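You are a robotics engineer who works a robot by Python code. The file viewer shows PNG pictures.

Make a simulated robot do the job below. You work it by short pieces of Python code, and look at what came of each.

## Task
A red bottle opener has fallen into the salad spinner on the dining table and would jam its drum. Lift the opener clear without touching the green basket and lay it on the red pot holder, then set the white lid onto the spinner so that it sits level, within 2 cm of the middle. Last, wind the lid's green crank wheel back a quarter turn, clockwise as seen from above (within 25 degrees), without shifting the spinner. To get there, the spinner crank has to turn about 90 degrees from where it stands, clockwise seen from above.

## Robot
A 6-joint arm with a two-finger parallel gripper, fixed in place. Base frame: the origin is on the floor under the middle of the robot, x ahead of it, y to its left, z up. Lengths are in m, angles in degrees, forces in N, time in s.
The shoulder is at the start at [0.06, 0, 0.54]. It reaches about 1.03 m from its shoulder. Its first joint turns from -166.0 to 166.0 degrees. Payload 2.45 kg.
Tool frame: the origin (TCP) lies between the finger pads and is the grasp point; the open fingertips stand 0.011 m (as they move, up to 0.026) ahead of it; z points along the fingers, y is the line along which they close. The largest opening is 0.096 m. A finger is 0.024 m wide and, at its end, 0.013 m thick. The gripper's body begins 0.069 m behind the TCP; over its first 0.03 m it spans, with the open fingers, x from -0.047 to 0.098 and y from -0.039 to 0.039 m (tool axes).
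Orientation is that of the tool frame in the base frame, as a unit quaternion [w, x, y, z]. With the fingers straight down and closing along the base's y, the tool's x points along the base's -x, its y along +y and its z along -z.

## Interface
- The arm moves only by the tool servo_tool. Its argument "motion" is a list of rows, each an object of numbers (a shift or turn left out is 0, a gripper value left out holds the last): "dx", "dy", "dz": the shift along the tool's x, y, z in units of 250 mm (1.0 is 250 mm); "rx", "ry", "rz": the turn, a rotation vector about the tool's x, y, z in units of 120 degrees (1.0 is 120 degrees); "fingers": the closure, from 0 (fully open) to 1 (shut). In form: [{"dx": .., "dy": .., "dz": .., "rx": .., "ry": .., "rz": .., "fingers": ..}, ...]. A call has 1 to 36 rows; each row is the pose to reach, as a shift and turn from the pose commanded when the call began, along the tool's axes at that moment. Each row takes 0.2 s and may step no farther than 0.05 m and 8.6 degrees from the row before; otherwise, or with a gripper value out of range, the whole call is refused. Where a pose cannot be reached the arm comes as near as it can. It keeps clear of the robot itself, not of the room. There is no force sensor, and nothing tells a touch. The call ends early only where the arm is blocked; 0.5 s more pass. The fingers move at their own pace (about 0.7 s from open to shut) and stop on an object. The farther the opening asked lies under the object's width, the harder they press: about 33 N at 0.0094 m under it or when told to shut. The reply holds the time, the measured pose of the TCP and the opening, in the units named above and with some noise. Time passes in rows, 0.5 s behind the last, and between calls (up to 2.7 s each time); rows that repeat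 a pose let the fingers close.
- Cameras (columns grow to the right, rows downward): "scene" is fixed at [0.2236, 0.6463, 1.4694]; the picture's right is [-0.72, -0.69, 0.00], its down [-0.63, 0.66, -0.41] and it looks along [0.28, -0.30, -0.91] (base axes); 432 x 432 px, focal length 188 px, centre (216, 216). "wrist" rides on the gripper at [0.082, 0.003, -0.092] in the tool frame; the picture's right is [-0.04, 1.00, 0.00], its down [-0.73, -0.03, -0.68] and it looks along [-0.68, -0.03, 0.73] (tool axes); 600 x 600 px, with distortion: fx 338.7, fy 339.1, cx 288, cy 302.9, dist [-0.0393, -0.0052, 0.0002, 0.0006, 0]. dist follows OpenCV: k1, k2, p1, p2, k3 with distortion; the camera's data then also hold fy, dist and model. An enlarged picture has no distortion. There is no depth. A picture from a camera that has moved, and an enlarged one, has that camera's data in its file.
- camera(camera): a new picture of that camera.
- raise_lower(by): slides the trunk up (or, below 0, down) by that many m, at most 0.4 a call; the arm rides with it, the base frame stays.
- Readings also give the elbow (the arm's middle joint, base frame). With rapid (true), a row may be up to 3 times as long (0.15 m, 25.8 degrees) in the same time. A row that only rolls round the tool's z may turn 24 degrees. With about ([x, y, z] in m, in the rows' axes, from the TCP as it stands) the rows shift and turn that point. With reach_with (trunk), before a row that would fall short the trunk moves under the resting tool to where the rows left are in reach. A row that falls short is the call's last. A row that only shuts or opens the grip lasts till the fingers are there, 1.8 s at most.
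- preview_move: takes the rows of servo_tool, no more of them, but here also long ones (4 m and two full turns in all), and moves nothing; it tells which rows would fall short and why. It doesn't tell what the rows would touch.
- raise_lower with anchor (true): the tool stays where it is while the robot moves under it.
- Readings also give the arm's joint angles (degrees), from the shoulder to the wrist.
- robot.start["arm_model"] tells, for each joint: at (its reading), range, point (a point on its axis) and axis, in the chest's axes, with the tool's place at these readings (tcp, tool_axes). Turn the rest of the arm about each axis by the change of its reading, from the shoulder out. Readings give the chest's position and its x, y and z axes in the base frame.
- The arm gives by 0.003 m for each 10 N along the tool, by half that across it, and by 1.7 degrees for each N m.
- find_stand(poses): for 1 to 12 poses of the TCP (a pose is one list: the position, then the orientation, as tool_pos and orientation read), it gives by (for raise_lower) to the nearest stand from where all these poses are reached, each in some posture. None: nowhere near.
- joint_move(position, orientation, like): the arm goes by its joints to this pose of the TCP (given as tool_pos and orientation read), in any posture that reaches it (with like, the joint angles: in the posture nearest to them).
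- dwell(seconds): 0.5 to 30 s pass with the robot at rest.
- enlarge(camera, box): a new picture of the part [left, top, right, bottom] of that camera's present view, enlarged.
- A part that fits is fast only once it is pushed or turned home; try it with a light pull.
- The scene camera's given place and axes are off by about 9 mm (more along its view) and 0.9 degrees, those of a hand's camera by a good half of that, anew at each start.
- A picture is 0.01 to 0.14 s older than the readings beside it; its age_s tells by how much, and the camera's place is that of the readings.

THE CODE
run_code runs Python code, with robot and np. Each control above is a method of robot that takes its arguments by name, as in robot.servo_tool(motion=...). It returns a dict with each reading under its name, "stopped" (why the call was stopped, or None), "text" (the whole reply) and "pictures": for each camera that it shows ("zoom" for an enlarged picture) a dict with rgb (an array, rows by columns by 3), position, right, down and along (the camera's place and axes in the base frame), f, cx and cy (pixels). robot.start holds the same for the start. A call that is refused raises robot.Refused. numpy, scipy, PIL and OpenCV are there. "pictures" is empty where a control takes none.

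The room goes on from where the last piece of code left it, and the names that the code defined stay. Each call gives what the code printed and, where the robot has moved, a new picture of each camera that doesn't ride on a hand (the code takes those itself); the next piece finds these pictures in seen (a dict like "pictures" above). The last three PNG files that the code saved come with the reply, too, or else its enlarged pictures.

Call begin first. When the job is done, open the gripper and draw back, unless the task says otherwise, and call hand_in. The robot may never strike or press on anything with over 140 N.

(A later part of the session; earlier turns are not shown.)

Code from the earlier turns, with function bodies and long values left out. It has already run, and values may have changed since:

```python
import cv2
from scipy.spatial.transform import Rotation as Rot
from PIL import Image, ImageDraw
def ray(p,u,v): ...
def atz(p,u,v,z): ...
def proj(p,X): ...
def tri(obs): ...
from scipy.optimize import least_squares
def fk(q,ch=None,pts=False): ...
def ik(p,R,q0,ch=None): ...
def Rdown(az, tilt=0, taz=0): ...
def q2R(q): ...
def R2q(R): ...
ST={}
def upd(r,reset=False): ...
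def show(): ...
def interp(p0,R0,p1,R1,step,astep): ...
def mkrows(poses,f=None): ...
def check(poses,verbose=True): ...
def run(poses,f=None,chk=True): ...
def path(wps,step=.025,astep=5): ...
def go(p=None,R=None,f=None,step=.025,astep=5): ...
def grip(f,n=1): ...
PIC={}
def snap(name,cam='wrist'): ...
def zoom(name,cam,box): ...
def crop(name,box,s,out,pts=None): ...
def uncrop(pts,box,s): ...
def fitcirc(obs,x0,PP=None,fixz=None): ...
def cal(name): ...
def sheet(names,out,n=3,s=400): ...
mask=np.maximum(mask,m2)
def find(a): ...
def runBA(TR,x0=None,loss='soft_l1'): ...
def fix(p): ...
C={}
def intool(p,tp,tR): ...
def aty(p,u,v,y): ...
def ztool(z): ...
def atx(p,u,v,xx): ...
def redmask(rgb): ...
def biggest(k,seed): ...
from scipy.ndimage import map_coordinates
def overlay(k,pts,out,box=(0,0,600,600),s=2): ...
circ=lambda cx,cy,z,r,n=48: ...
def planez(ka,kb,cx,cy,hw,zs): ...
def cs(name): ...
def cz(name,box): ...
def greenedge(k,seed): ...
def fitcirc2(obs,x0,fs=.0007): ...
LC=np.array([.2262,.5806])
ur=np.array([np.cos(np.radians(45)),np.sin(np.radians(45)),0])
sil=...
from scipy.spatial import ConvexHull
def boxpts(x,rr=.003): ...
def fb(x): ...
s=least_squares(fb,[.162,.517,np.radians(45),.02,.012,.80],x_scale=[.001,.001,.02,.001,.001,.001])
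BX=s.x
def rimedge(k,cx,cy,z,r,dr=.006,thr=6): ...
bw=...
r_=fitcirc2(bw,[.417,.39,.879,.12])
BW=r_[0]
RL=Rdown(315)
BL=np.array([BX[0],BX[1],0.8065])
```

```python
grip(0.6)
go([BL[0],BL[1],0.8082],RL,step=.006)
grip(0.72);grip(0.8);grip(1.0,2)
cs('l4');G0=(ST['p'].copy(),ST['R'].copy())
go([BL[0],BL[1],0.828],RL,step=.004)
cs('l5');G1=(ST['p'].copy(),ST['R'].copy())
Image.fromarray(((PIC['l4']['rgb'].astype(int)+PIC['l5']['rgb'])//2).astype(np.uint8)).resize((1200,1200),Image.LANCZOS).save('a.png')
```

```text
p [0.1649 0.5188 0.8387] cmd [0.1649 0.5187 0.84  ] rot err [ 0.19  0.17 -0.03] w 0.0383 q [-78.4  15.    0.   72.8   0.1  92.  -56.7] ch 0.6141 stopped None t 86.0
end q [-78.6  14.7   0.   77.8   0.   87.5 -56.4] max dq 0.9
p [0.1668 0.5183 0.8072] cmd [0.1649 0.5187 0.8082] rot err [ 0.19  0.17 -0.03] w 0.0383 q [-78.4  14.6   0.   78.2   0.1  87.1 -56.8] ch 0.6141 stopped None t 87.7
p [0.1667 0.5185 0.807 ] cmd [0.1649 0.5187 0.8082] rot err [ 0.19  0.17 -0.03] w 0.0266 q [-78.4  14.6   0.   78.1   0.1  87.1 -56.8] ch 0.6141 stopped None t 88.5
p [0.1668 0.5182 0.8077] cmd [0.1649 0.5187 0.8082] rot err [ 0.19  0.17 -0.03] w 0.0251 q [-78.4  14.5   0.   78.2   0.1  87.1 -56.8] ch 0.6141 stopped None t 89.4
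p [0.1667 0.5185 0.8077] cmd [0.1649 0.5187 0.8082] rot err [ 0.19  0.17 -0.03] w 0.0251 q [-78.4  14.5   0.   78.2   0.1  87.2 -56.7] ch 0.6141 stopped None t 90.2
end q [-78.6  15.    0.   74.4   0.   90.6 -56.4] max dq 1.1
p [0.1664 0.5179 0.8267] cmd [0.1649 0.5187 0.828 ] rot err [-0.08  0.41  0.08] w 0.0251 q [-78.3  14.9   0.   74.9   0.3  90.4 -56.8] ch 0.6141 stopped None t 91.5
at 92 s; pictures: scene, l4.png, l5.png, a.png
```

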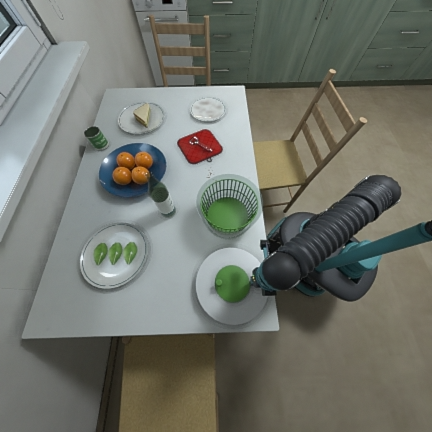

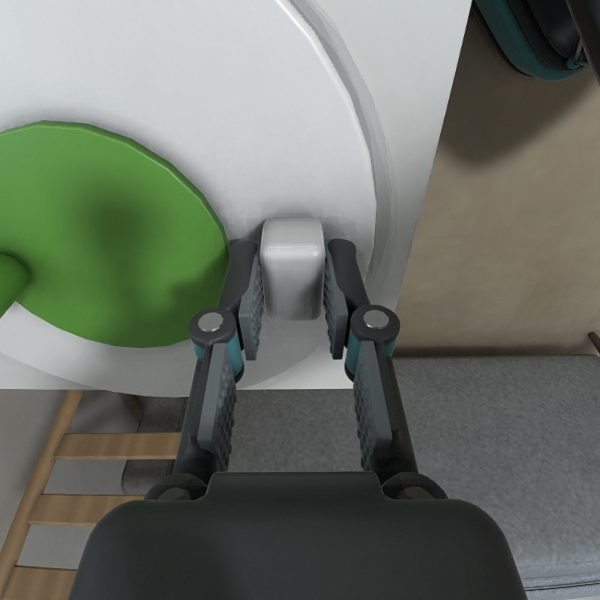

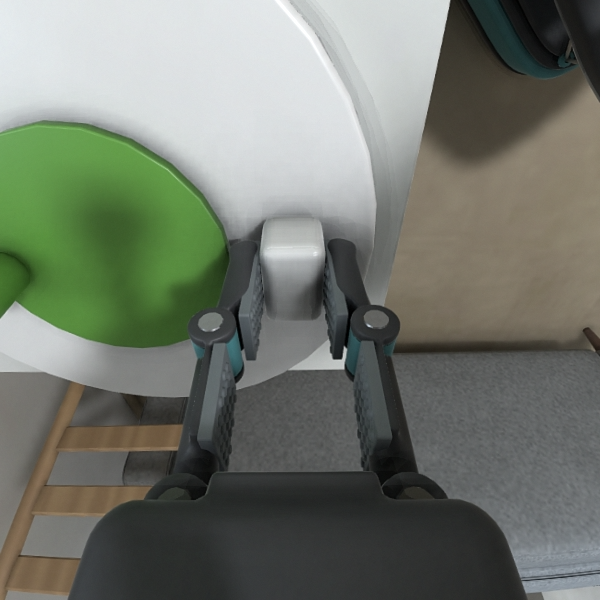

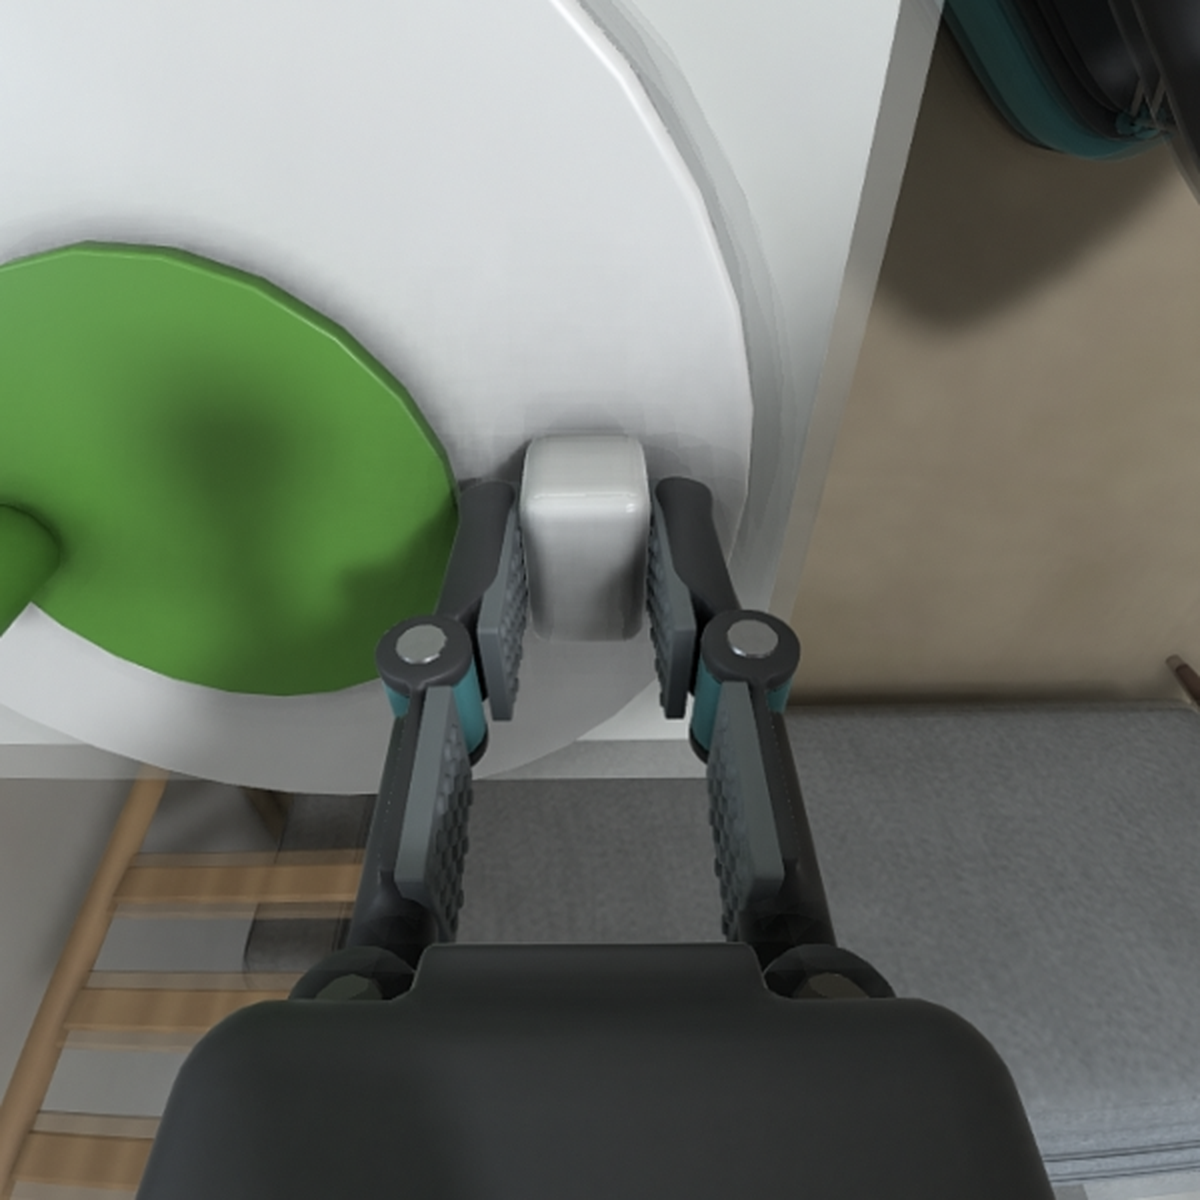

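```python
def fitlid(k,tp,tR):
    e=greenedge(k,(100,200));e=e[(e[:,0]>45)&(e[:,1]>250)&(e[:,0]<185)]
    Q=np.array([atz(C[k],u,v,.7795) for u,v in e])
    s=least_squares(lambda x:np.linalg.norm(Q[:,:2]-x,axis=1)-.0594,LC);return s.x
print(G0[1].T@(np.r_[LC,.7725]-G0[0]))
overlay('l4',list(boxpts(BX)[::7])+circ(*LC,.7725,.1242)+circ(*LC,.7785,.0594),'a.png')
# compare wheel edges of l3 (before grip) and l4 (after grip)
for k,seed in [('l3',(130,180)),('l4',(100,200))]:
    e=greenedge(k,seed);e=e[(e[:,0]>70)&~((e[:,0]>175)&(e[:,1]>235))]
    Q=np.array([atz(C[k],u,v,.7785) for u,v in e]);s=least_squares(lambda x:np.linalg.norm(Q[:,:2]-x,axis=1)-.0594,LC,loss='cauchy',f_scale=.001);print(k,s.x,np.std(s.fun))
```

```text
[-0.0017 -0.086   0.0352]
l3 [0.2266 0.5801] 0.00042663345944821856
l4 [0.2272 0.5803] 0.0005409316195678798
at 92 s; pictures: a.png
```

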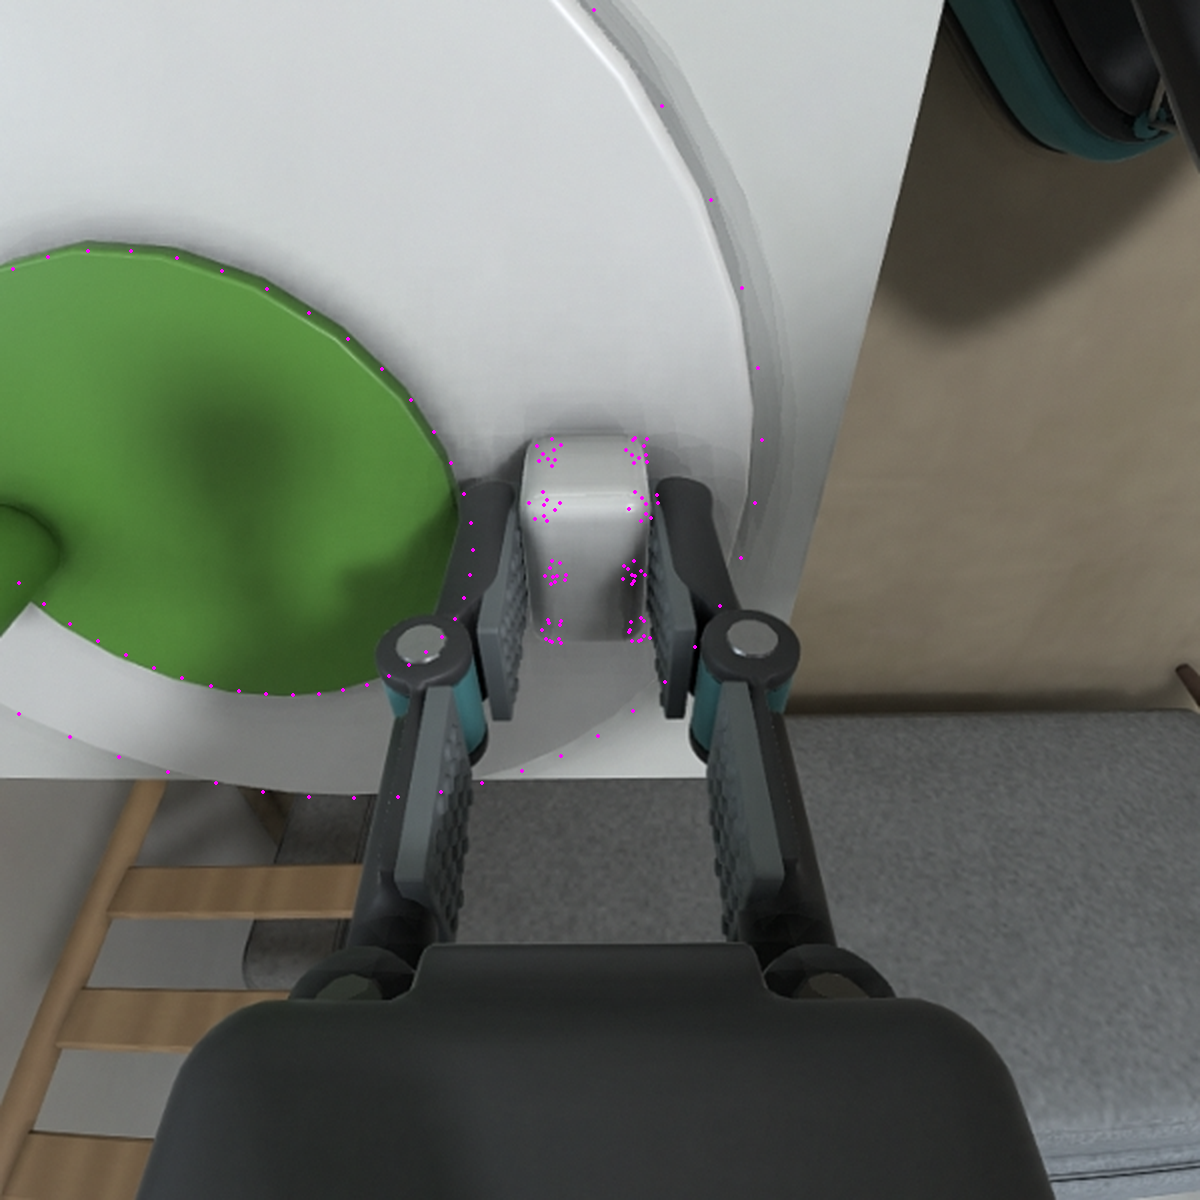

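```python
LT=np.array([-0.0012,-0.0868,0.0350])  # lid top centre in tool frame
def lidpose():
    return ST['p']+ST['R']@LT, ST['R']@(G0[1].T@np.array([0,0,1.]))
tgt=np.r_[BW[:2],0]-RL@np.r_[LT[:2],0]
print(tgt)
run(path([([BL[0]-.005,BL[1]-.005,0.88],RL),([BL[0]-.012,BL[1]-.025,0.965],RL)],step=.012))
cs('l6');zoom('g3','scene',[170,160,330,340])
```

```text
[0.3573 0.3275 0.    ]
end q [-79.4  17.9   0.   48.7   0.  113.4 -55.6] max dq 2.7
p [0.1534 0.4936 0.9645] cmd [0.1529 0.4937 0.965 ] rot err [0.04 0.11 0.08] w 0.0251 q [-79.2  17.6   0.   49.5   0.1 112.9 -55.9] ch 0.6141 stopped None t 94.6
at 95 s; pictures: scene, l6.png, g3.png
```

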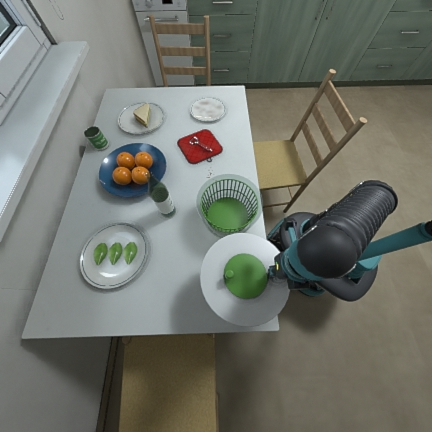

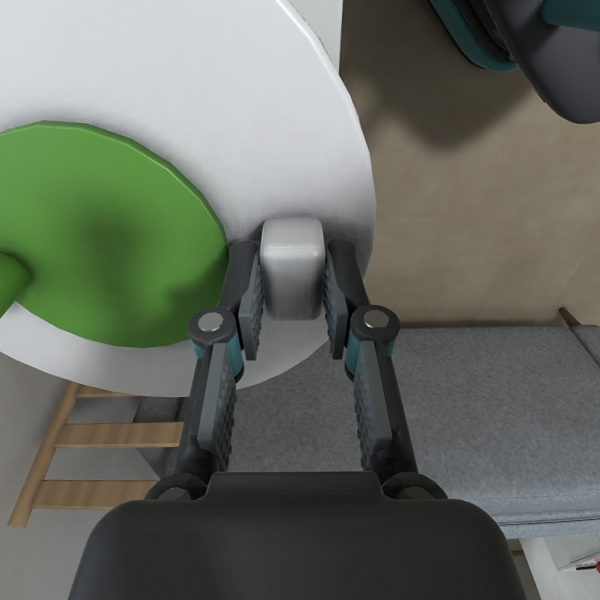

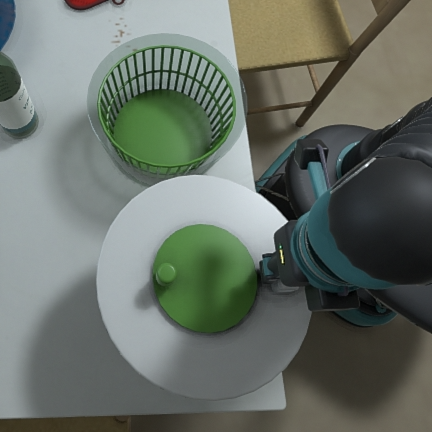

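```python
go([tgt[0],tgt[1],0.965],RL,step=.018)
def avg(n=4):
    ps=[];Rs=[]
    for i in range(n):
        r=robot.dwell(seconds=.5);upd(r);ps.append(ST['p']);Rs.append(ST['R'])
    ST['p']=np.mean(ps,0);ST['R']=Rot.from_matrix(Rs).mean().as_matrix()
    return lidpose()
go([tgt[0],tgt[1],0.947],RL,step=.005)
lp,ln=avg();print('lid top centre',lp,'normal',ln,'err mm',(lp[:2]-BW[:2])*1000,'skirt bottom',lp[2]-.0215)
cs('l7');zoom('g3','scene',[185,155,285,255])
```

```text
end q [-47.8   7.4   0.   63.2   0.  109.4 -87.2] max dq 2.3
p [0.3584 0.3272 0.9657] cmd [0.3573 0.3275 0.965 ] rot err [0.04 0.11 0.08] w 0.0251 q [-47.6   7.4   0.   63.5   0.1 109.2 -87.5] ch 0.6141 stopped None t 98.0
end q [-47.9   6.2   0.   67.6   0.  106.1 -87.1] max dq 1.1
p [0.3586 0.3288 0.946 ] cmd [0.3573 0.3275 0.947 ] rot err [0.04 0.11 0.08] w 0.0251 q [-47.6   6.2   0.   67.9   0.1 105.9 -87.5] ch 0.6141 stopped None t 99.1
lid top centre [0.4189 0.391  0.9114] normal [-0.0011  0.0026  1.    ] err mm [1.06   1.3519] skirt bottom 0.8898609532500219
at 101 s; pictures: scene, l7.png, g3.png
```

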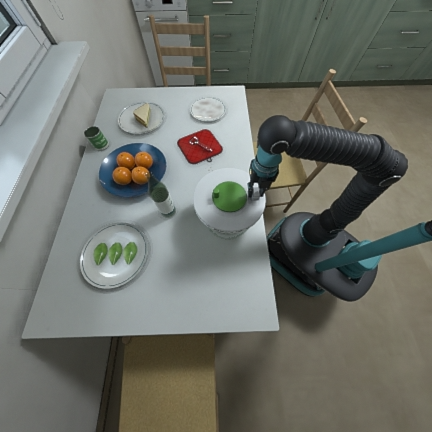

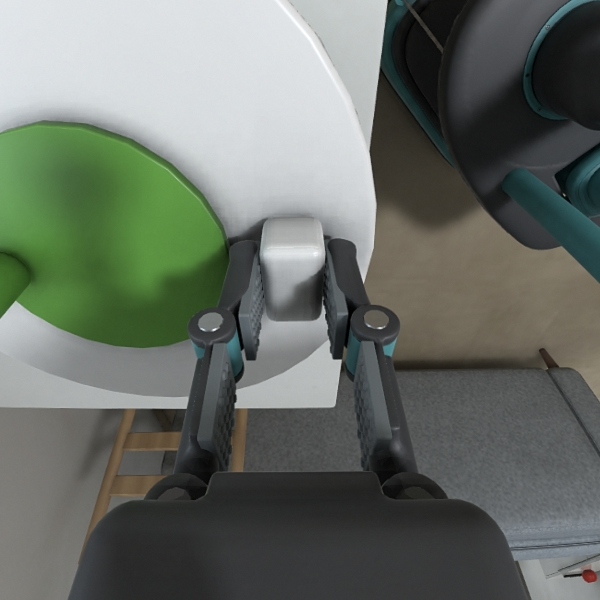

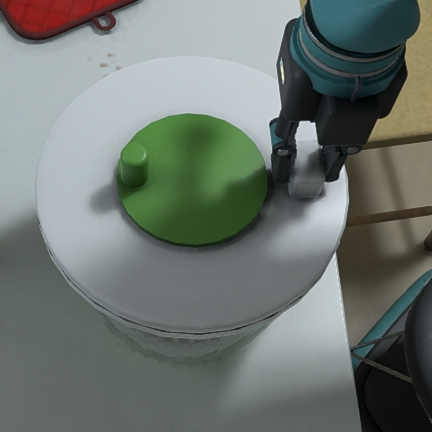

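```python
t2=tgt[:2]-np.array([.0011,.0013])
def lidshift(k,ref='l7'):
    out=[]
    for kk in(ref,k):
        a=PIC[kk]['rgb'].astype(float);gm=(a[...,1]-(a[...,0]+a[...,2])/2)/(a.sum(2)/3+10);m=np.clip((gm-.1)/.3,0,1)
        out.append([np.sum(1-m[90:160,30:90],0).mean(),np.sum(m[310:380,100:150],0).mean()])
    return (np.array(out[1])-out[0]).round(2)
for z in [0.941,0.938,0.935,0.932]:
    go([t2[0],t2[1],z],RL,step=.0015)
    lp,ln=avg(2);cs('l8');sh=lidshift('l8')
    print('   z',z,'lid',lp,'n',ln,'err',(lp[:2]-BW[:2])*1000,'dz',(ST['p'][2]-z)*1000,'img',sh)
    if abs(sh).max()>1.0 or ST['p'][2]-z>.001: break
zoom('g3','scene',[185,155,285,255])
```

```text
end q [-47.9   5.6   0.   69.4   0.  105.  -87.1] max dq 0.4
p [0.357  0.3265 0.9407] cmd [0.3562 0.3262 0.941 ] rot err [0.04 0.11 0.08] w 0.0251 q [-47.6   5.6   0.   69.6   0.1 104.9 -87.5] ch 0.6141 stopped None t 102.4
   z 0.941 lid [0.4174 0.3888 0.9059] n [-0.0011  0.0026  1.    ] err [-0.44   -0.8481] dz 0.0 img [-0.01 -0.03]
end q [-47.9   5.4   0.   70.1   0.  104.5 -87.1] max dq 0.4
p [0.3574 0.3256 0.9374] cmd [0.3562 0.3262 0.938 ] rot err [0.04 0.11 0.08] w 0.0251 q [-47.6   5.5   0.   70.2   0.1 104.4 -87.5] ch 0.6141 stopped None t 104.3
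   z 0.938 lid [0.4177 0.3879 0.9023] n [-0.0011  0.0026  1.    ] err [-0.14   -1.7981] dz -0.5999999999999339 img [ 0.   -0.06]
end q [-47.9   5.3   0.   70.7   0.  104.  -87.1] max dq 0.4
p [0.3573 0.3267 0.9343] cmd [0.3562 0.3262 0.935 ] rot err [0.04 0.11 0.08] w 0.0251 q [-47.7   5.3   0.   70.9   0.1 103.9 -87.4] ch 0.6141 stopped None t 106.0
   z 0.935 lid [0.4177 0.389  0.8995] n [-0.0011  0.0026  1.    ] err [-0.14   -0.6481] dz -0.45000000000006146 img [ 0.03 -0.07]
end q [-47.9   5.1   0.   71.4   0.  103.5 -87.1] max dq 0.3
p [0.3563 0.3258 0.9312] cmd [0.3562 0.3262 0.932 ] rot err [0.04 0.11 0.08] w 0.0249 q [-47.6   5.1   0.   71.7   0.1 103.3 -87.5] ch 0.6141 stopped None t 107.9
   z 0.932 lid [0.4167 0.3882 0.8961] n [-0.0011  0.0026  1.    ] err [-1.09   -1.4481] dz -0.8000000000000229 img [ 0.01 -0.08]
at 109 s; pictures: scene, l8.png, g3.png
```

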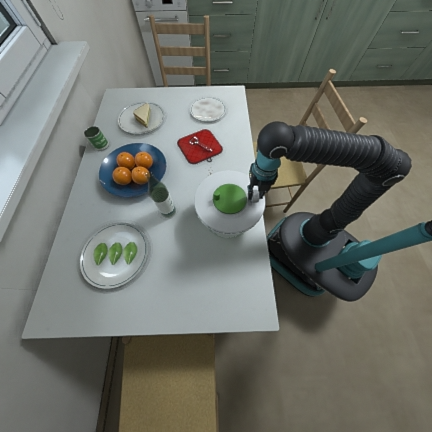

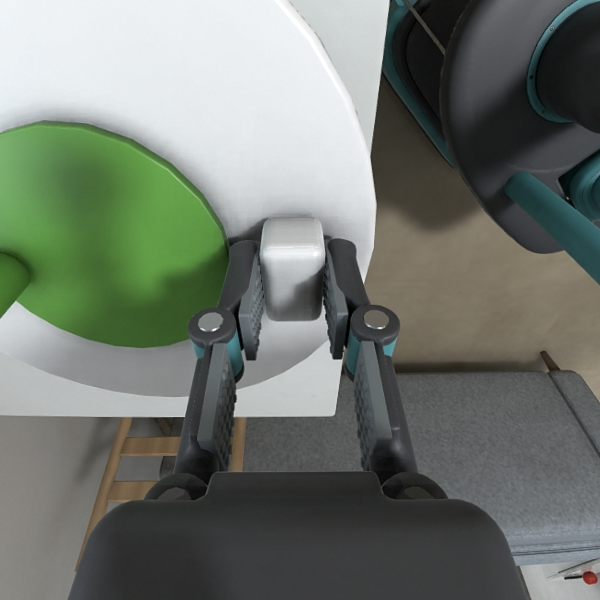

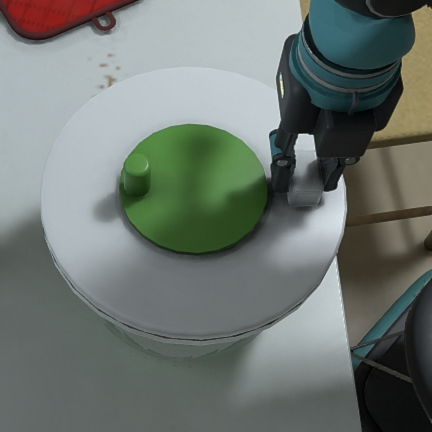

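```python
t2=t2+[.0003,.0008]
for z in [0.929,0.927,0.925,0.9235,0.922]:
    go([t2[0],t2[1],z],RL,step=.0015)
    lp,ln=avg(2);cs('l8');sh=lidshift('l8')
    print('   z',z,'lid',lp,'n',ln,'err',(lp[:2]-BW[:2])*1000,'dz',(ST['p'][2]-z)*1000,'img',sh)
    if abs(sh).max()>.6 or ST['p'][2]-z>.0007 or np.linalg.norm(ln[:2])>.008: break
zoom('g3','scene',[185,155,285,255])
```

```text
end q [-47.9   5.1   0.   71.9   0.  103.  -87.1] max dq 0.4
p [0.3588 0.3275 0.9285] cmd [0.3565 0.327  0.929 ] rot err [ 0.11 -0.04  0.08] w 0.0249 q [-47.6   5.    0.   72.2   0.1 102.7 -87.5] ch 0.6141 stopped None t 109.9
   z 0.929 lid [0.4193 0.3899 0.8937] n [-0.0037  0.0015  1.    ] err [1.4514 0.1897] dz -0.500000000000056 img [ 0.07 -0.02]
end q [-47.9   5.    0.   72.3   0.  102.7 -87.1] max dq 0.4
p [0.3588 0.3275 0.9284] cmd [0.3565 0.327  0.927 ] rot err [0.15 0.06 0.08] w 0.0249 q [-47.6   5.    0.   72.2   0.2 102.6 -87.5] ch 0.6142 stopped None t 111.3
   z 0.927 lid [0.4192 0.3899 0.8935] n [-0.0019  0.0008  1.    ] err [1.3868 0.2164] dz 1.3999999999999568 img [ 0.09 -0.03]
at 112 s; pictures: scene, l8.png, g3.png
```

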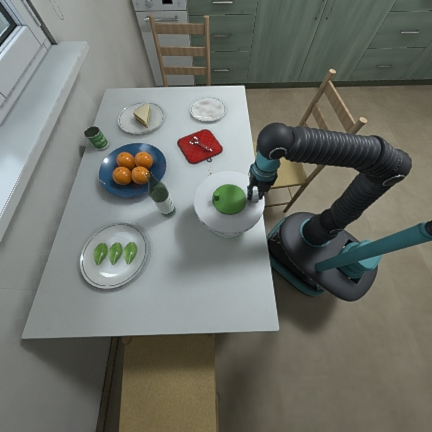

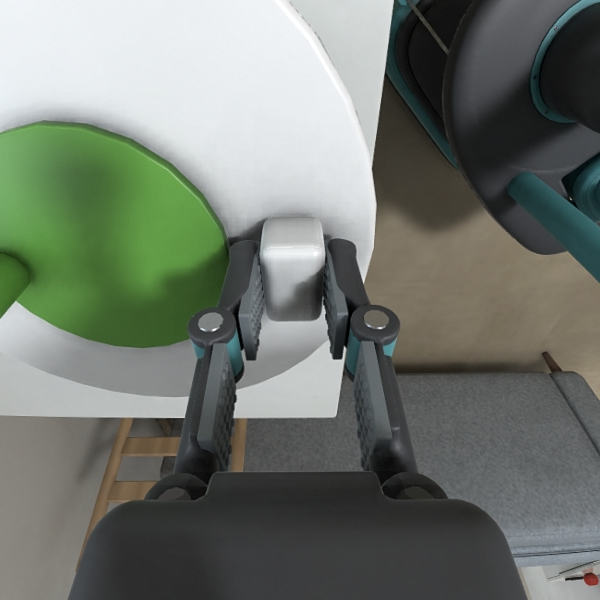

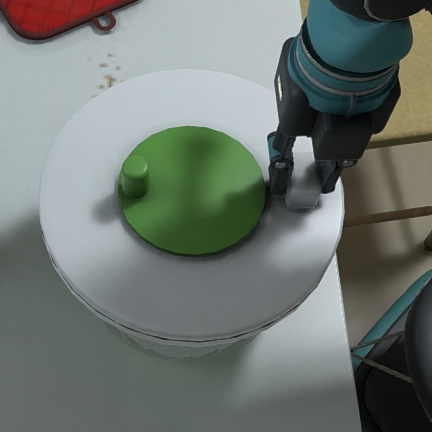

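```python
go([t2[0],t2[1],0.9245],RL,step=.0015)
lp,ln=avg(2);cs('l8');print('lid',lp,'n',ln,'dz',(ST['p'][2]-.9245)*1000,lidshift('l8'))
go([t2[0],t2[1],0.9278],RL,step=.002)
lp,ln=avg(2);cs('l8');print('lid',lp,'n',ln,'dz',(ST['p'][2]-.9278)*1000,lidshift('l8'))
grip(0.76);grip(0.68);grip(0.6)
cs('l9');print(lidshift('l9'))
go([t2[0],t2[1],0.975],RL,step=.01)
cs('l10');zoom('g3','scene',[185,155,285,255])
```

```text
end q [-47.9   4.8   0.   72.9   0.  102.3 -87.1] max dq 0.4
p [0.3587 0.3275 0.9284] cmd [0.3565 0.327  0.9245] rot err [0.15 0.06 0.08] w 0.0249 q [-47.6   5.    0.   72.3   0.2 102.6 -87.5] ch 0.6142 stopped None t 112.8
lid [0.4192 0.3898 0.8936] n [-0.0037  0.0015  1.    ] dz 3.9000000000000146 [ 0.08 -0.05]
end q [-47.9   5.    0.   72.2   0.  102.8 -87.1] max dq 0.4
p [0.3588 0.3275 0.9284] cmd [0.3565 0.327  0.9278] rot err [0.15 0.06 0.08] w 0.0249 q [-47.6   5.    0.   72.2   0.2 102.7 -87.5] ch 0.614 stopped None t 114.5
lid [0.4192 0.39   0.8935] n [-0.0028  0.0011  1.    ] dz 0.6000000000000449 [ 0.08 -0.03]
p [0.3588 0.3276 0.9284] cmd [0.3565 0.327  0.9278] rot err [0.15 0.06 0.08] w 0.0251 q [-47.6   5.    0.   72.2   0.2 102.6 -87.4] ch 0.6141 stopped None t 116.2
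p [0.3587 0.3271 0.9288] cmd [0.3565 0.327  0.9278] rot err [ 0.11 -0.04  0.08] w 0.0309 q [-47.6   5.    0.   72.4   0.1 102.5 -87.4] ch 0.6141 stopped None t 117.2
p [0.3567 0.3268 0.926 ] cmd [0.3565 0.327  0.9278] rot err [ 0.11 -0.04  0.08] w 0.0389 q [-47.7   4.8   0.   72.6   0.1 102.4 -87.4] ch 0.6141 stopped None t 117.8
[0.53 1.62]
end q [-47.9   8.1   0.   60.7   0.  111.2 -87.1] max dq 2.5
p [0.358  0.3269 0.9749] cmd [0.3565 0.327  0.975 ] rot err [ 0.11 -0.04  0.08] w 0.0389 q [-47.6   7.9   0.   61.2   0.1 110.7 -87.4] ch 0.6141 stopped None t 119.3
at 119 s; pictures: scene, l9.png, l10.png, g3.png
```

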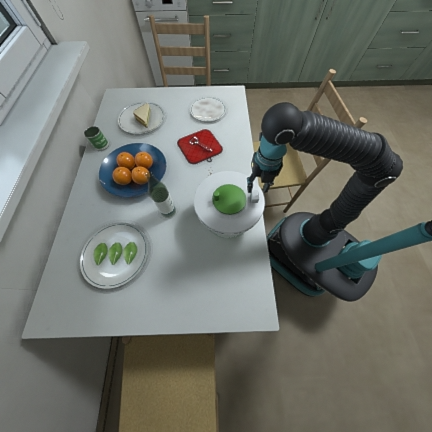

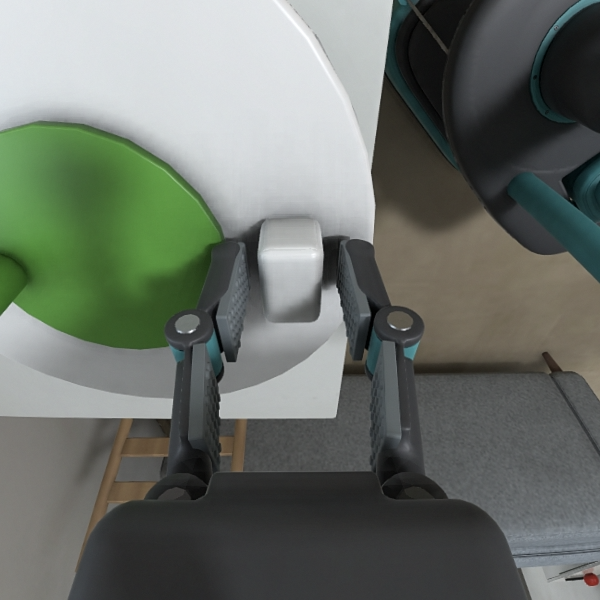

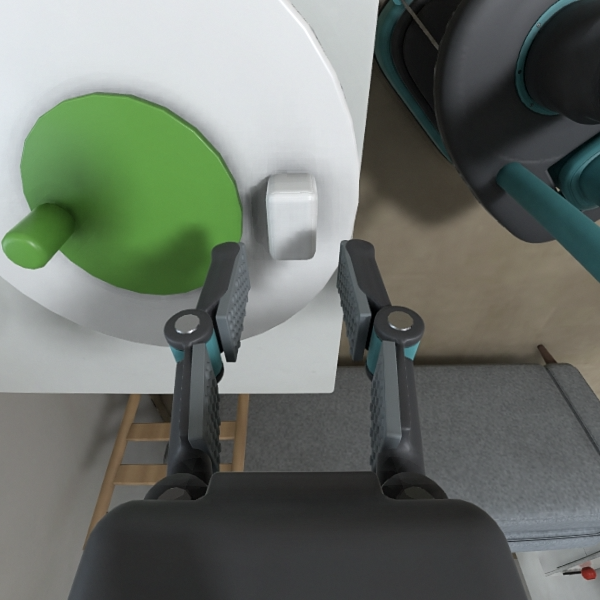

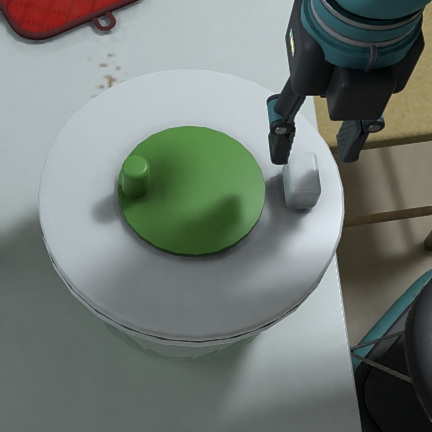

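```python
run(path([([0.27,0.245,0.975],Rdown(225))],step=.025,astep=7),f=0.0)
go([0.265,0.24,0.90],Rdown(225))
cs('k0')
go([0.27,0.245,0.98],Rdown(225))
go([0.385,0.355,0.98],Rdown(225));cs('k1')
go([0.41,0.38,0.985],Rdown(315,8,47),astep=7);cs('k2')
go([0.42,0.39,1.0],Rdown(385,30,47),astep=7);cs('k3')
sheet(['k0','k1','k2','k3'],'a.png',2,600)
```

```text
end q [-49.5  -9.    0.   79.7   0.  109.4   4.5] max dq 7.3
p [0.2703 0.245  0.9751] cmd [0.27  0.245 0.975] rot err [ 0.03 -0.36  0.18] w 0.096 q [-49.4  -9.2   0.   80.1  -0.2 109.    4.3] ch 0.6141 stopped None t 122.4
end q [-49.6 -13.6   0.   95.5   0.   98.1   4.6] max dq 4.0
p [0.2662 0.2397 0.8993] cmd [0.265 0.24  0.9  ] rot err [-0.02 -0.26  0.18] w 0.096 q [-49.4 -13.7   0.   95.9  -0.2  97.7   4.1] ch 0.6141 stopped None t 123.7
end q [-49.5  -8.7   0.   78.5   0.  110.2   4.5] max dq 4.6
p [0.2704 0.2453 0.9792] cmd [0.27  0.245 0.98 ] rot err [-0.02 -0.26  0.18] w 0.096 q [-49.3  -8.9   0.   78.9  -0.2 109.8   4. ] ch 0.6141 stopped None t 125.0
end q [-47.6  15.5   0.   49.7   0.  114.8   2.6] max dq 5.8
p [0.3861 0.3542 0.9786] cmd [0.385 0.355 0.98 ] rot err [-0.02 -0.26  0.18] w 0.096 q [-47.6  15.4   0.   50.2  -0.2 114.4   2.2] ch 0.6141 stopped None t 126.9
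end q [-47.5  16.7   0.   47.5  -0.1 107.8 -87.6] max dq 7.0
p [0.4119 0.3801 0.983 ] cmd [0.41  0.38  0.985] rot err [-0.07 -0.05  0.09] w 0.096 q [-47.3  16.6   0.   47.9  -0.1 107.5 -87.9] ch 0.6141 stopped None t 129.9
end q [ -47.5    4.4    0.    66.1   -0.2   79.5 -157.6] max dq 7.0
p [0.4223 0.3901 1.0002] cmd [0.42 0.39 1.  ] rot err [ 0.06 -0.07 -0.01] w 0.096 q [ -47.3    4.3    0.    66.5   -0.2   79.1 -157.8] ch 0.6141 stopped None t 132.6
at 133 s; pictures: scene, k2.png, k3.png, a.png
```

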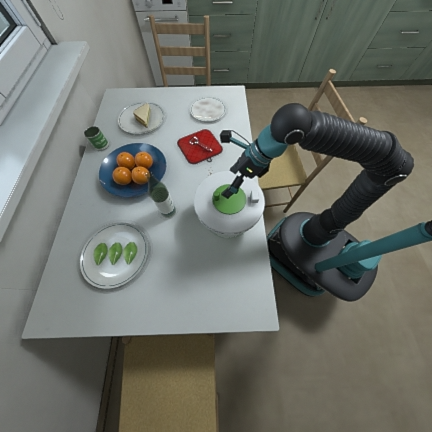

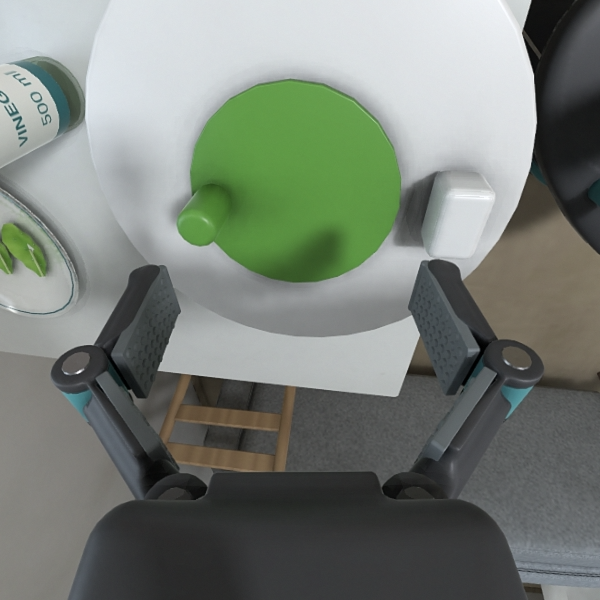

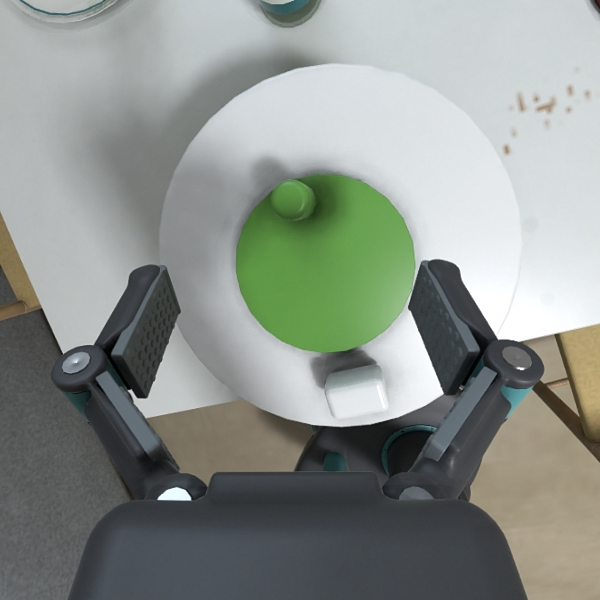

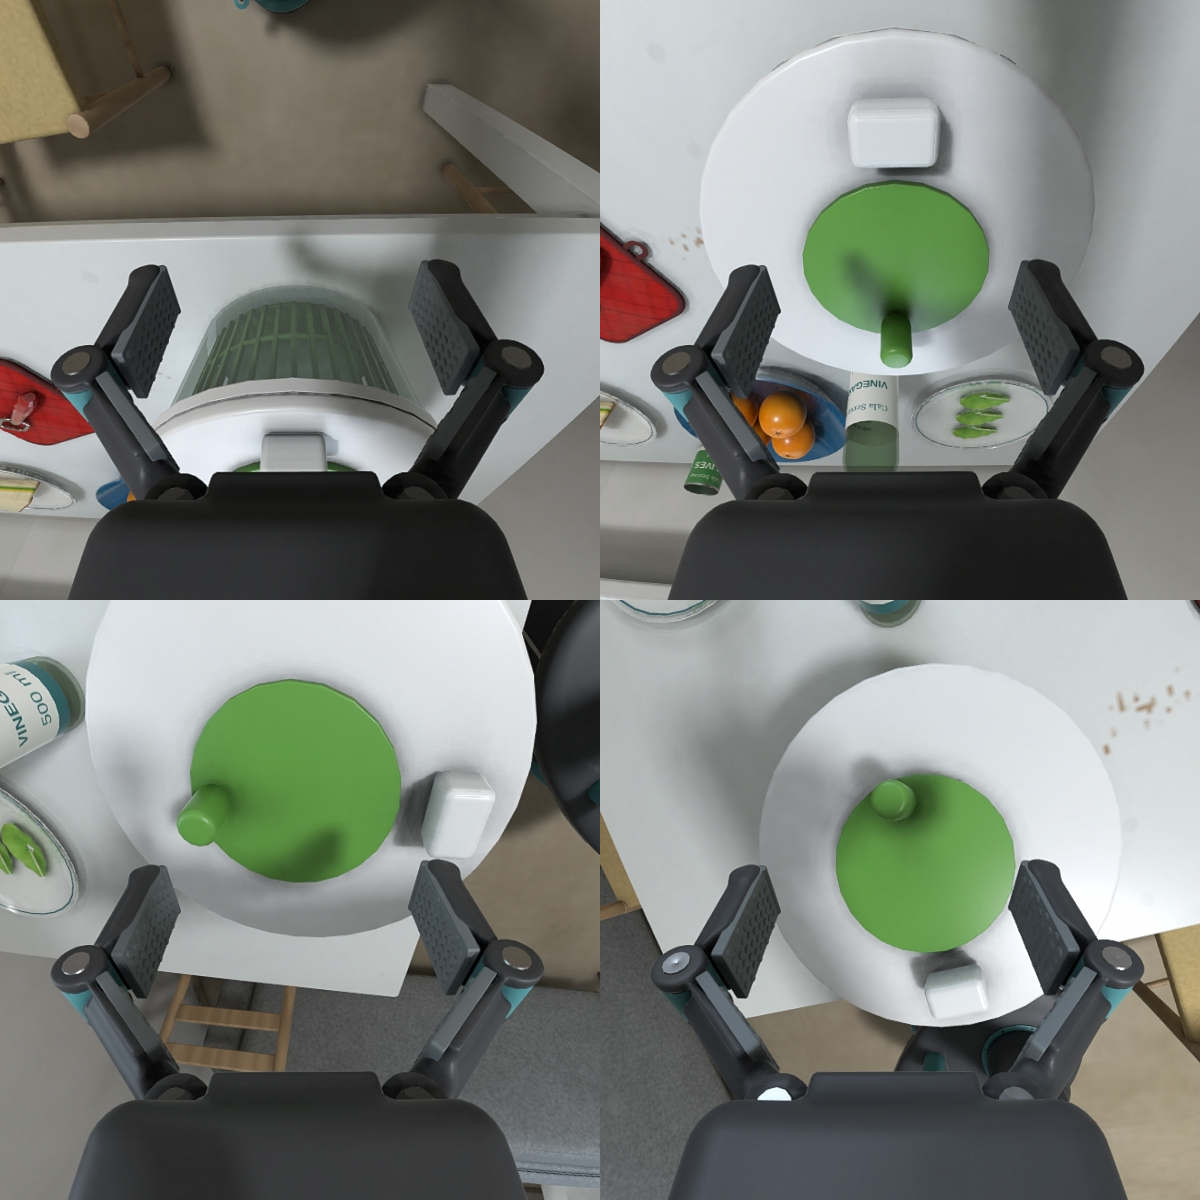

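```python
wh={k:greenedge(k,s)[::4] for k,s in [('k1',(295,250)),('k2',(300,180)),('k3',(330,270)),('l10',(140,190))]}
WH,e=fitcirc2(wh,[.418,.39,.9,.0594]);print('wheel',WH,e)
KN,e=tri([(C['k1'],296.5,358),(C['k2'],196,228),(C['k3'],289,199),(C['l10'],22,250)]);print('knob',KN,e)
print('r',np.linalg.norm(KN[:2]-WH[:2]),'az',np.degrees(np.arctan2(*(KN[:2]-WH[:2])[::-1])))
def lidfit(keys):
    le={k:rimedge(k,WH[0],WH[1],.8925,.1242,dr=.004,thr=8) for k in keys}
    R=[ray(C[k],u,v) for k in le for u,v in le[k]];O=np.array([r[0] for r in R]);D=np.array([r[1] for r in R])
    def f(x):
        n=np.array([x[4],x[5],1]);Q=O+D*(((x[:3]-O)@n)/(D@n))[:,None];return np.linalg.norm(Q-x[:3],axis=1)-x[3]
    s=least_squares(f,[WH[0],WH[1],.8925,.124,0,0],loss='cauchy',f_scale=.0007);return s.x,np.degrees(np.hypot(*s.x[4:])),np.median(abs(s.fun))
print(lidfit(['k1','k2','k3','l10']))
print('knob diam',np.linalg.norm(atz(C['k1'],281,345,.925)-atz(C['k1'],312.5,345,.925)))
for a in [45,20,0,-20,-45]:
    p=np.r_[WH[:2]+.0455*np.array([np.cos(np.radians(a)),np.sin(np.radians(a))]),.935]
    print(a,*ik(p,Rdown(225+a-45),[-47,20,0,50,0,110,0],ST['ch']),*ik(p+[0,0,.035],Rdown(225+a-45),[-47,20,0,50,0,110,0],ST['ch']))
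```

```text
wheel [0.4191 0.3915 0.899  0.0593] 0.0009023556178970541
knob [0.4512 0.4226 0.9347] [0.0006068330246226999, 0.00040130008085064096, 0.0008007399008457435, 0.0005644283226342597]
r 0.04468770059643543 az 44.04141516728252
(array([ 0.4181,  0.391 ,  0.8925,  0.1234, -0.0123, -0.0022]), np.float64(0.7156118889705461), np.float64(0.0005015525346376559))
knob diam 0.021417511783325044
45 [-47.3537  30.4458   0.      33.6791   0.0058 115.       2.3556] 0.01619246209331345 [-47.3536  30.057    0.      28.8062   0.006  115.       2.3556] 0.11458279960020579
20 [-45.4473  29.7079   0.      34.915    0.0056 115.      25.4492] 0.006950855159423647 [-45.4472  29.2923   0.      30.0752   0.0058 115.      25.4492] 0.10494663838631627
0 [-44.1377  27.6785   0.      38.3459   0.0054 113.9741  44.1396] 1.30749396951457e-15 [-44.1377  27.8567   0.      32.4331   0.0056 115.      44.1395] 0.08745129755658061
-20 [-43.1742  24.5714   0.      43.4679   0.0053 111.9593  63.176 ] 7.402738342395594e-14 [-43.1742  25.8742   0.      35.636    0.0055 115.      63.176 ] 0.06452587648567422
-45 [-42.6488  20.5215   0.      49.826    0.0052 109.651   87.6507] 1.2780380671326598e-09 [-42.6489  22.9885   0.      40.1829   0.0054 115.      87.6507] 0.033644567110975514
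at 133 s; pictures: none, as the robot has not moved
```

```python
WC=np.array([.4188,.3912]);A0=44.3;RK=.0452
def kpose(a,tilt,dz=0):
    R=Rdown(a+180,tilt,a);k=np.r_[WC+RK*np.array([np.cos(np.radians(a)),np.sin(np.radians(a))]),.921+dz]
    return k-R[:,2]*.012,R
grip(0.55)
run(path([([0.43,0.40,0.995],Rdown(300,20,47)),([0.44,0.412,0.985],Rdown(A0+180,16,A0))],step=.02,astep=7))
run(path([kpose(A0,12,.035),kpose(A0,7,.015)],step=.008,astep=2))
cs('k4')
kn=[[KN[0]+.01*np.cos(a),KN[1]+.01*np.sin(a),z] for a in np.linspace(0,6.28,16) for z in(.9,.935)]
overlay('k4',kn+circ(*WC,.899,.0594),'a.png')
zoom('g3','scene',[185,155,285,255])
```

```text
p [0.4222 0.3904 0.9999] cmd [0.42 0.39 1.  ] rot err [ 0.04 -0.08  0.1 ] w 0.0429 q [ -47.3    4.4    0.    66.4   -0.1   79.2 -157.8] ch 0.6141 stopped None t 133.8
end q [-47.8  18.7   0.   45.6  -1.   99.7   3.2] max dq 7.1
p [0.4418 0.4117 0.9841] cmd [0.44  0.412 0.985] rot err [-0.07  0.09 -0.18] w 0.0429 q [-47.6  18.5   0.   46.1  -0.9  99.4   3. ] ch 0.6141 stopped None t 139.1
end q [-47.4  25.4   0.   40.2  -0.4 107.4   3. ] max dq 1.8
p [0.4505 0.4218 0.9457] cmd [0.4501 0.4217 0.9479] rot err [ 0.13 -0.01 -0.01] w 0.0429 q [-47.3  25.2   0.   41.   -0.3 106.8   2.9] ch 0.6141 stopped None t 140.7
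at 141 s; pictures: scene, k4.png, a.png, g3.png
```

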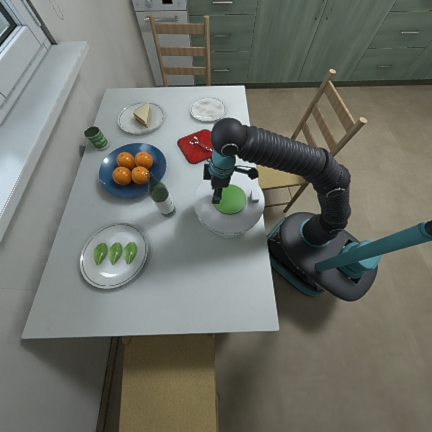

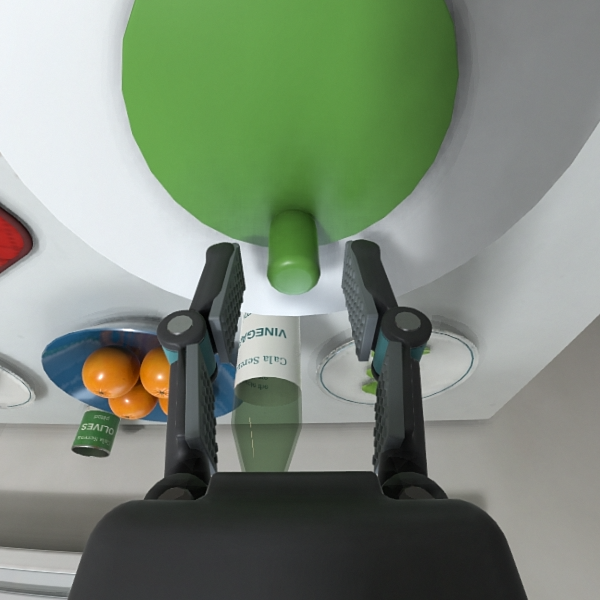

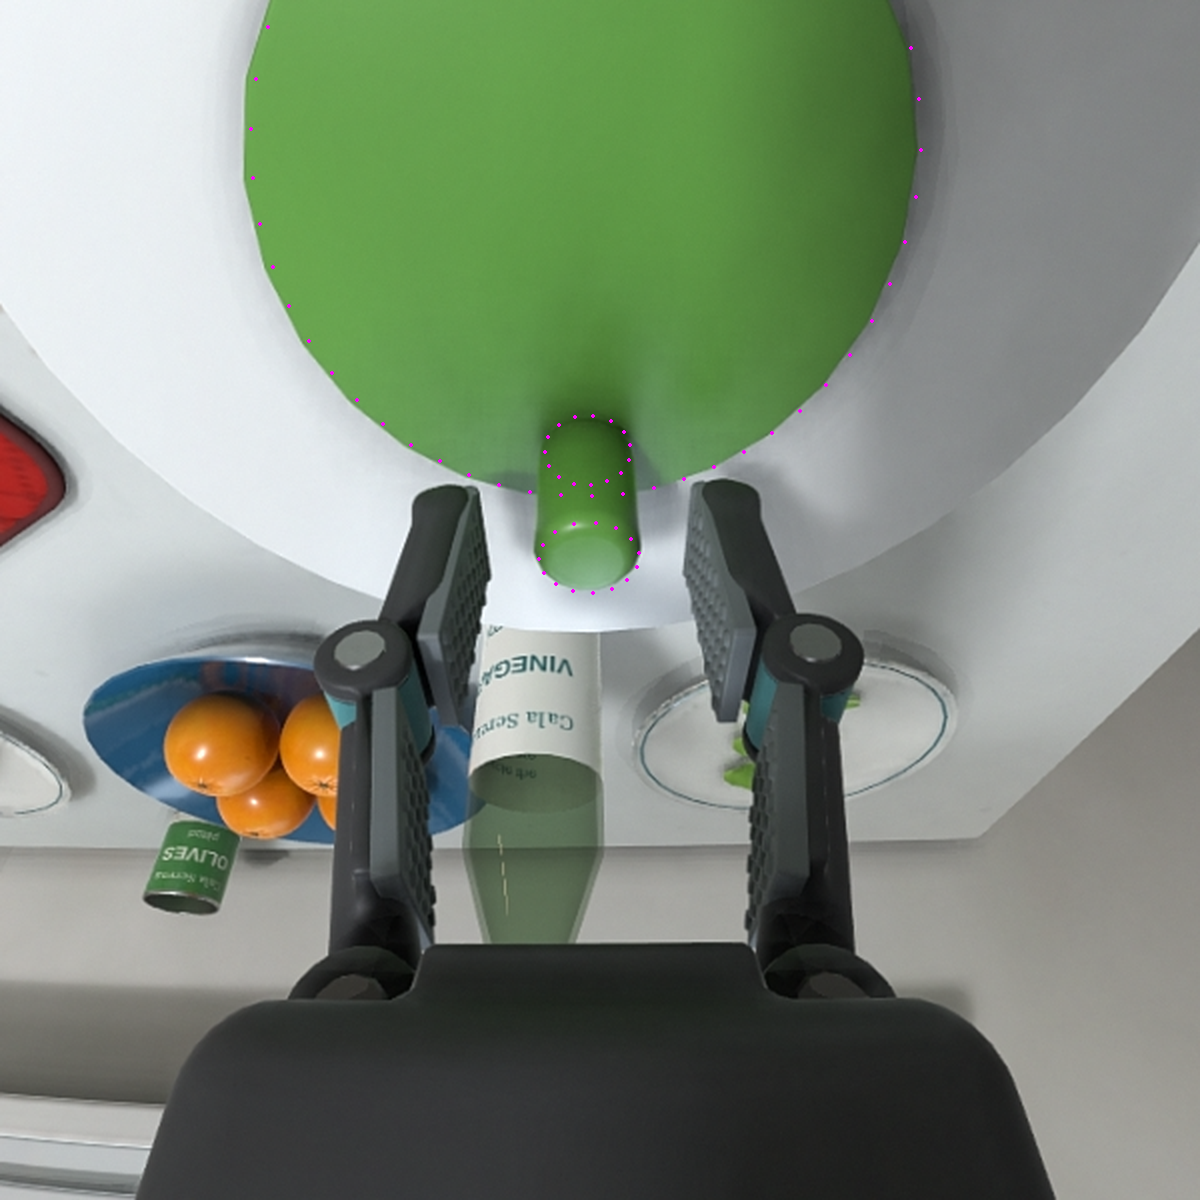

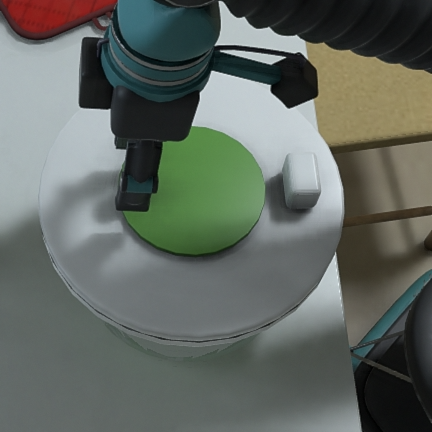

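```python
run(path([kpose(A0,4,.001)],step=.004,astep=1))
grip(0.74)
zoom('g4','scene',[185,155,285,255])
tl=lambda a: 4*max(0,(a+20)/(A0+20))
run([kpose(a,tl(a),.001) for a in np.linspace(A0,A0-25,11)[1:]])
cs('k5');zoom('g5','scene',[185,155,285,255])
Image.fromarray(np.hstack([PIC['g4']['rgb'],PIC['g5']['rgb'],((PIC['g4']['rgb'].astype(int)+PIC['g5']['rgb'])//2).astype(np.uint8)])).save('a.png')
```

```text
end q [-47.4  26.6   0.   40.4  -0.2 109.    3. ] max dq 1.0
p [0.4514 0.4232 0.9336] cmd [0.4506 0.4222 0.934 ] rot err [-0.03  0.03  0.01] w 0.0429 q [-47.3  26.7   0.   40.5  -0.2 108.9   2.9] ch 0.6141 stopped None t 142.0
p [0.4515 0.4232 0.9337] cmd [0.4506 0.4222 0.934 ] rot err [-0.03  0.03  0.01] w 0.0251 q [-47.3  26.8   0.   40.3  -0.2 109.    2.9] ch 0.6141 stopped None t 142.8
end q [-45.9  27.3   0.   39.2  -1.2 111.3  26.1] max dq 2.4
p [0.462  0.4059 0.9338] cmd [0.461 0.406 0.934] rot err [-0.16 -0.14  0.17] w 0.0251 q [-45.7  27.1   0.   39.9  -1.4 110.7  25.9] ch 0.6141 stopped None t 145.2
at 146 s; pictures: scene, k5.png, g5.png, a.png
```

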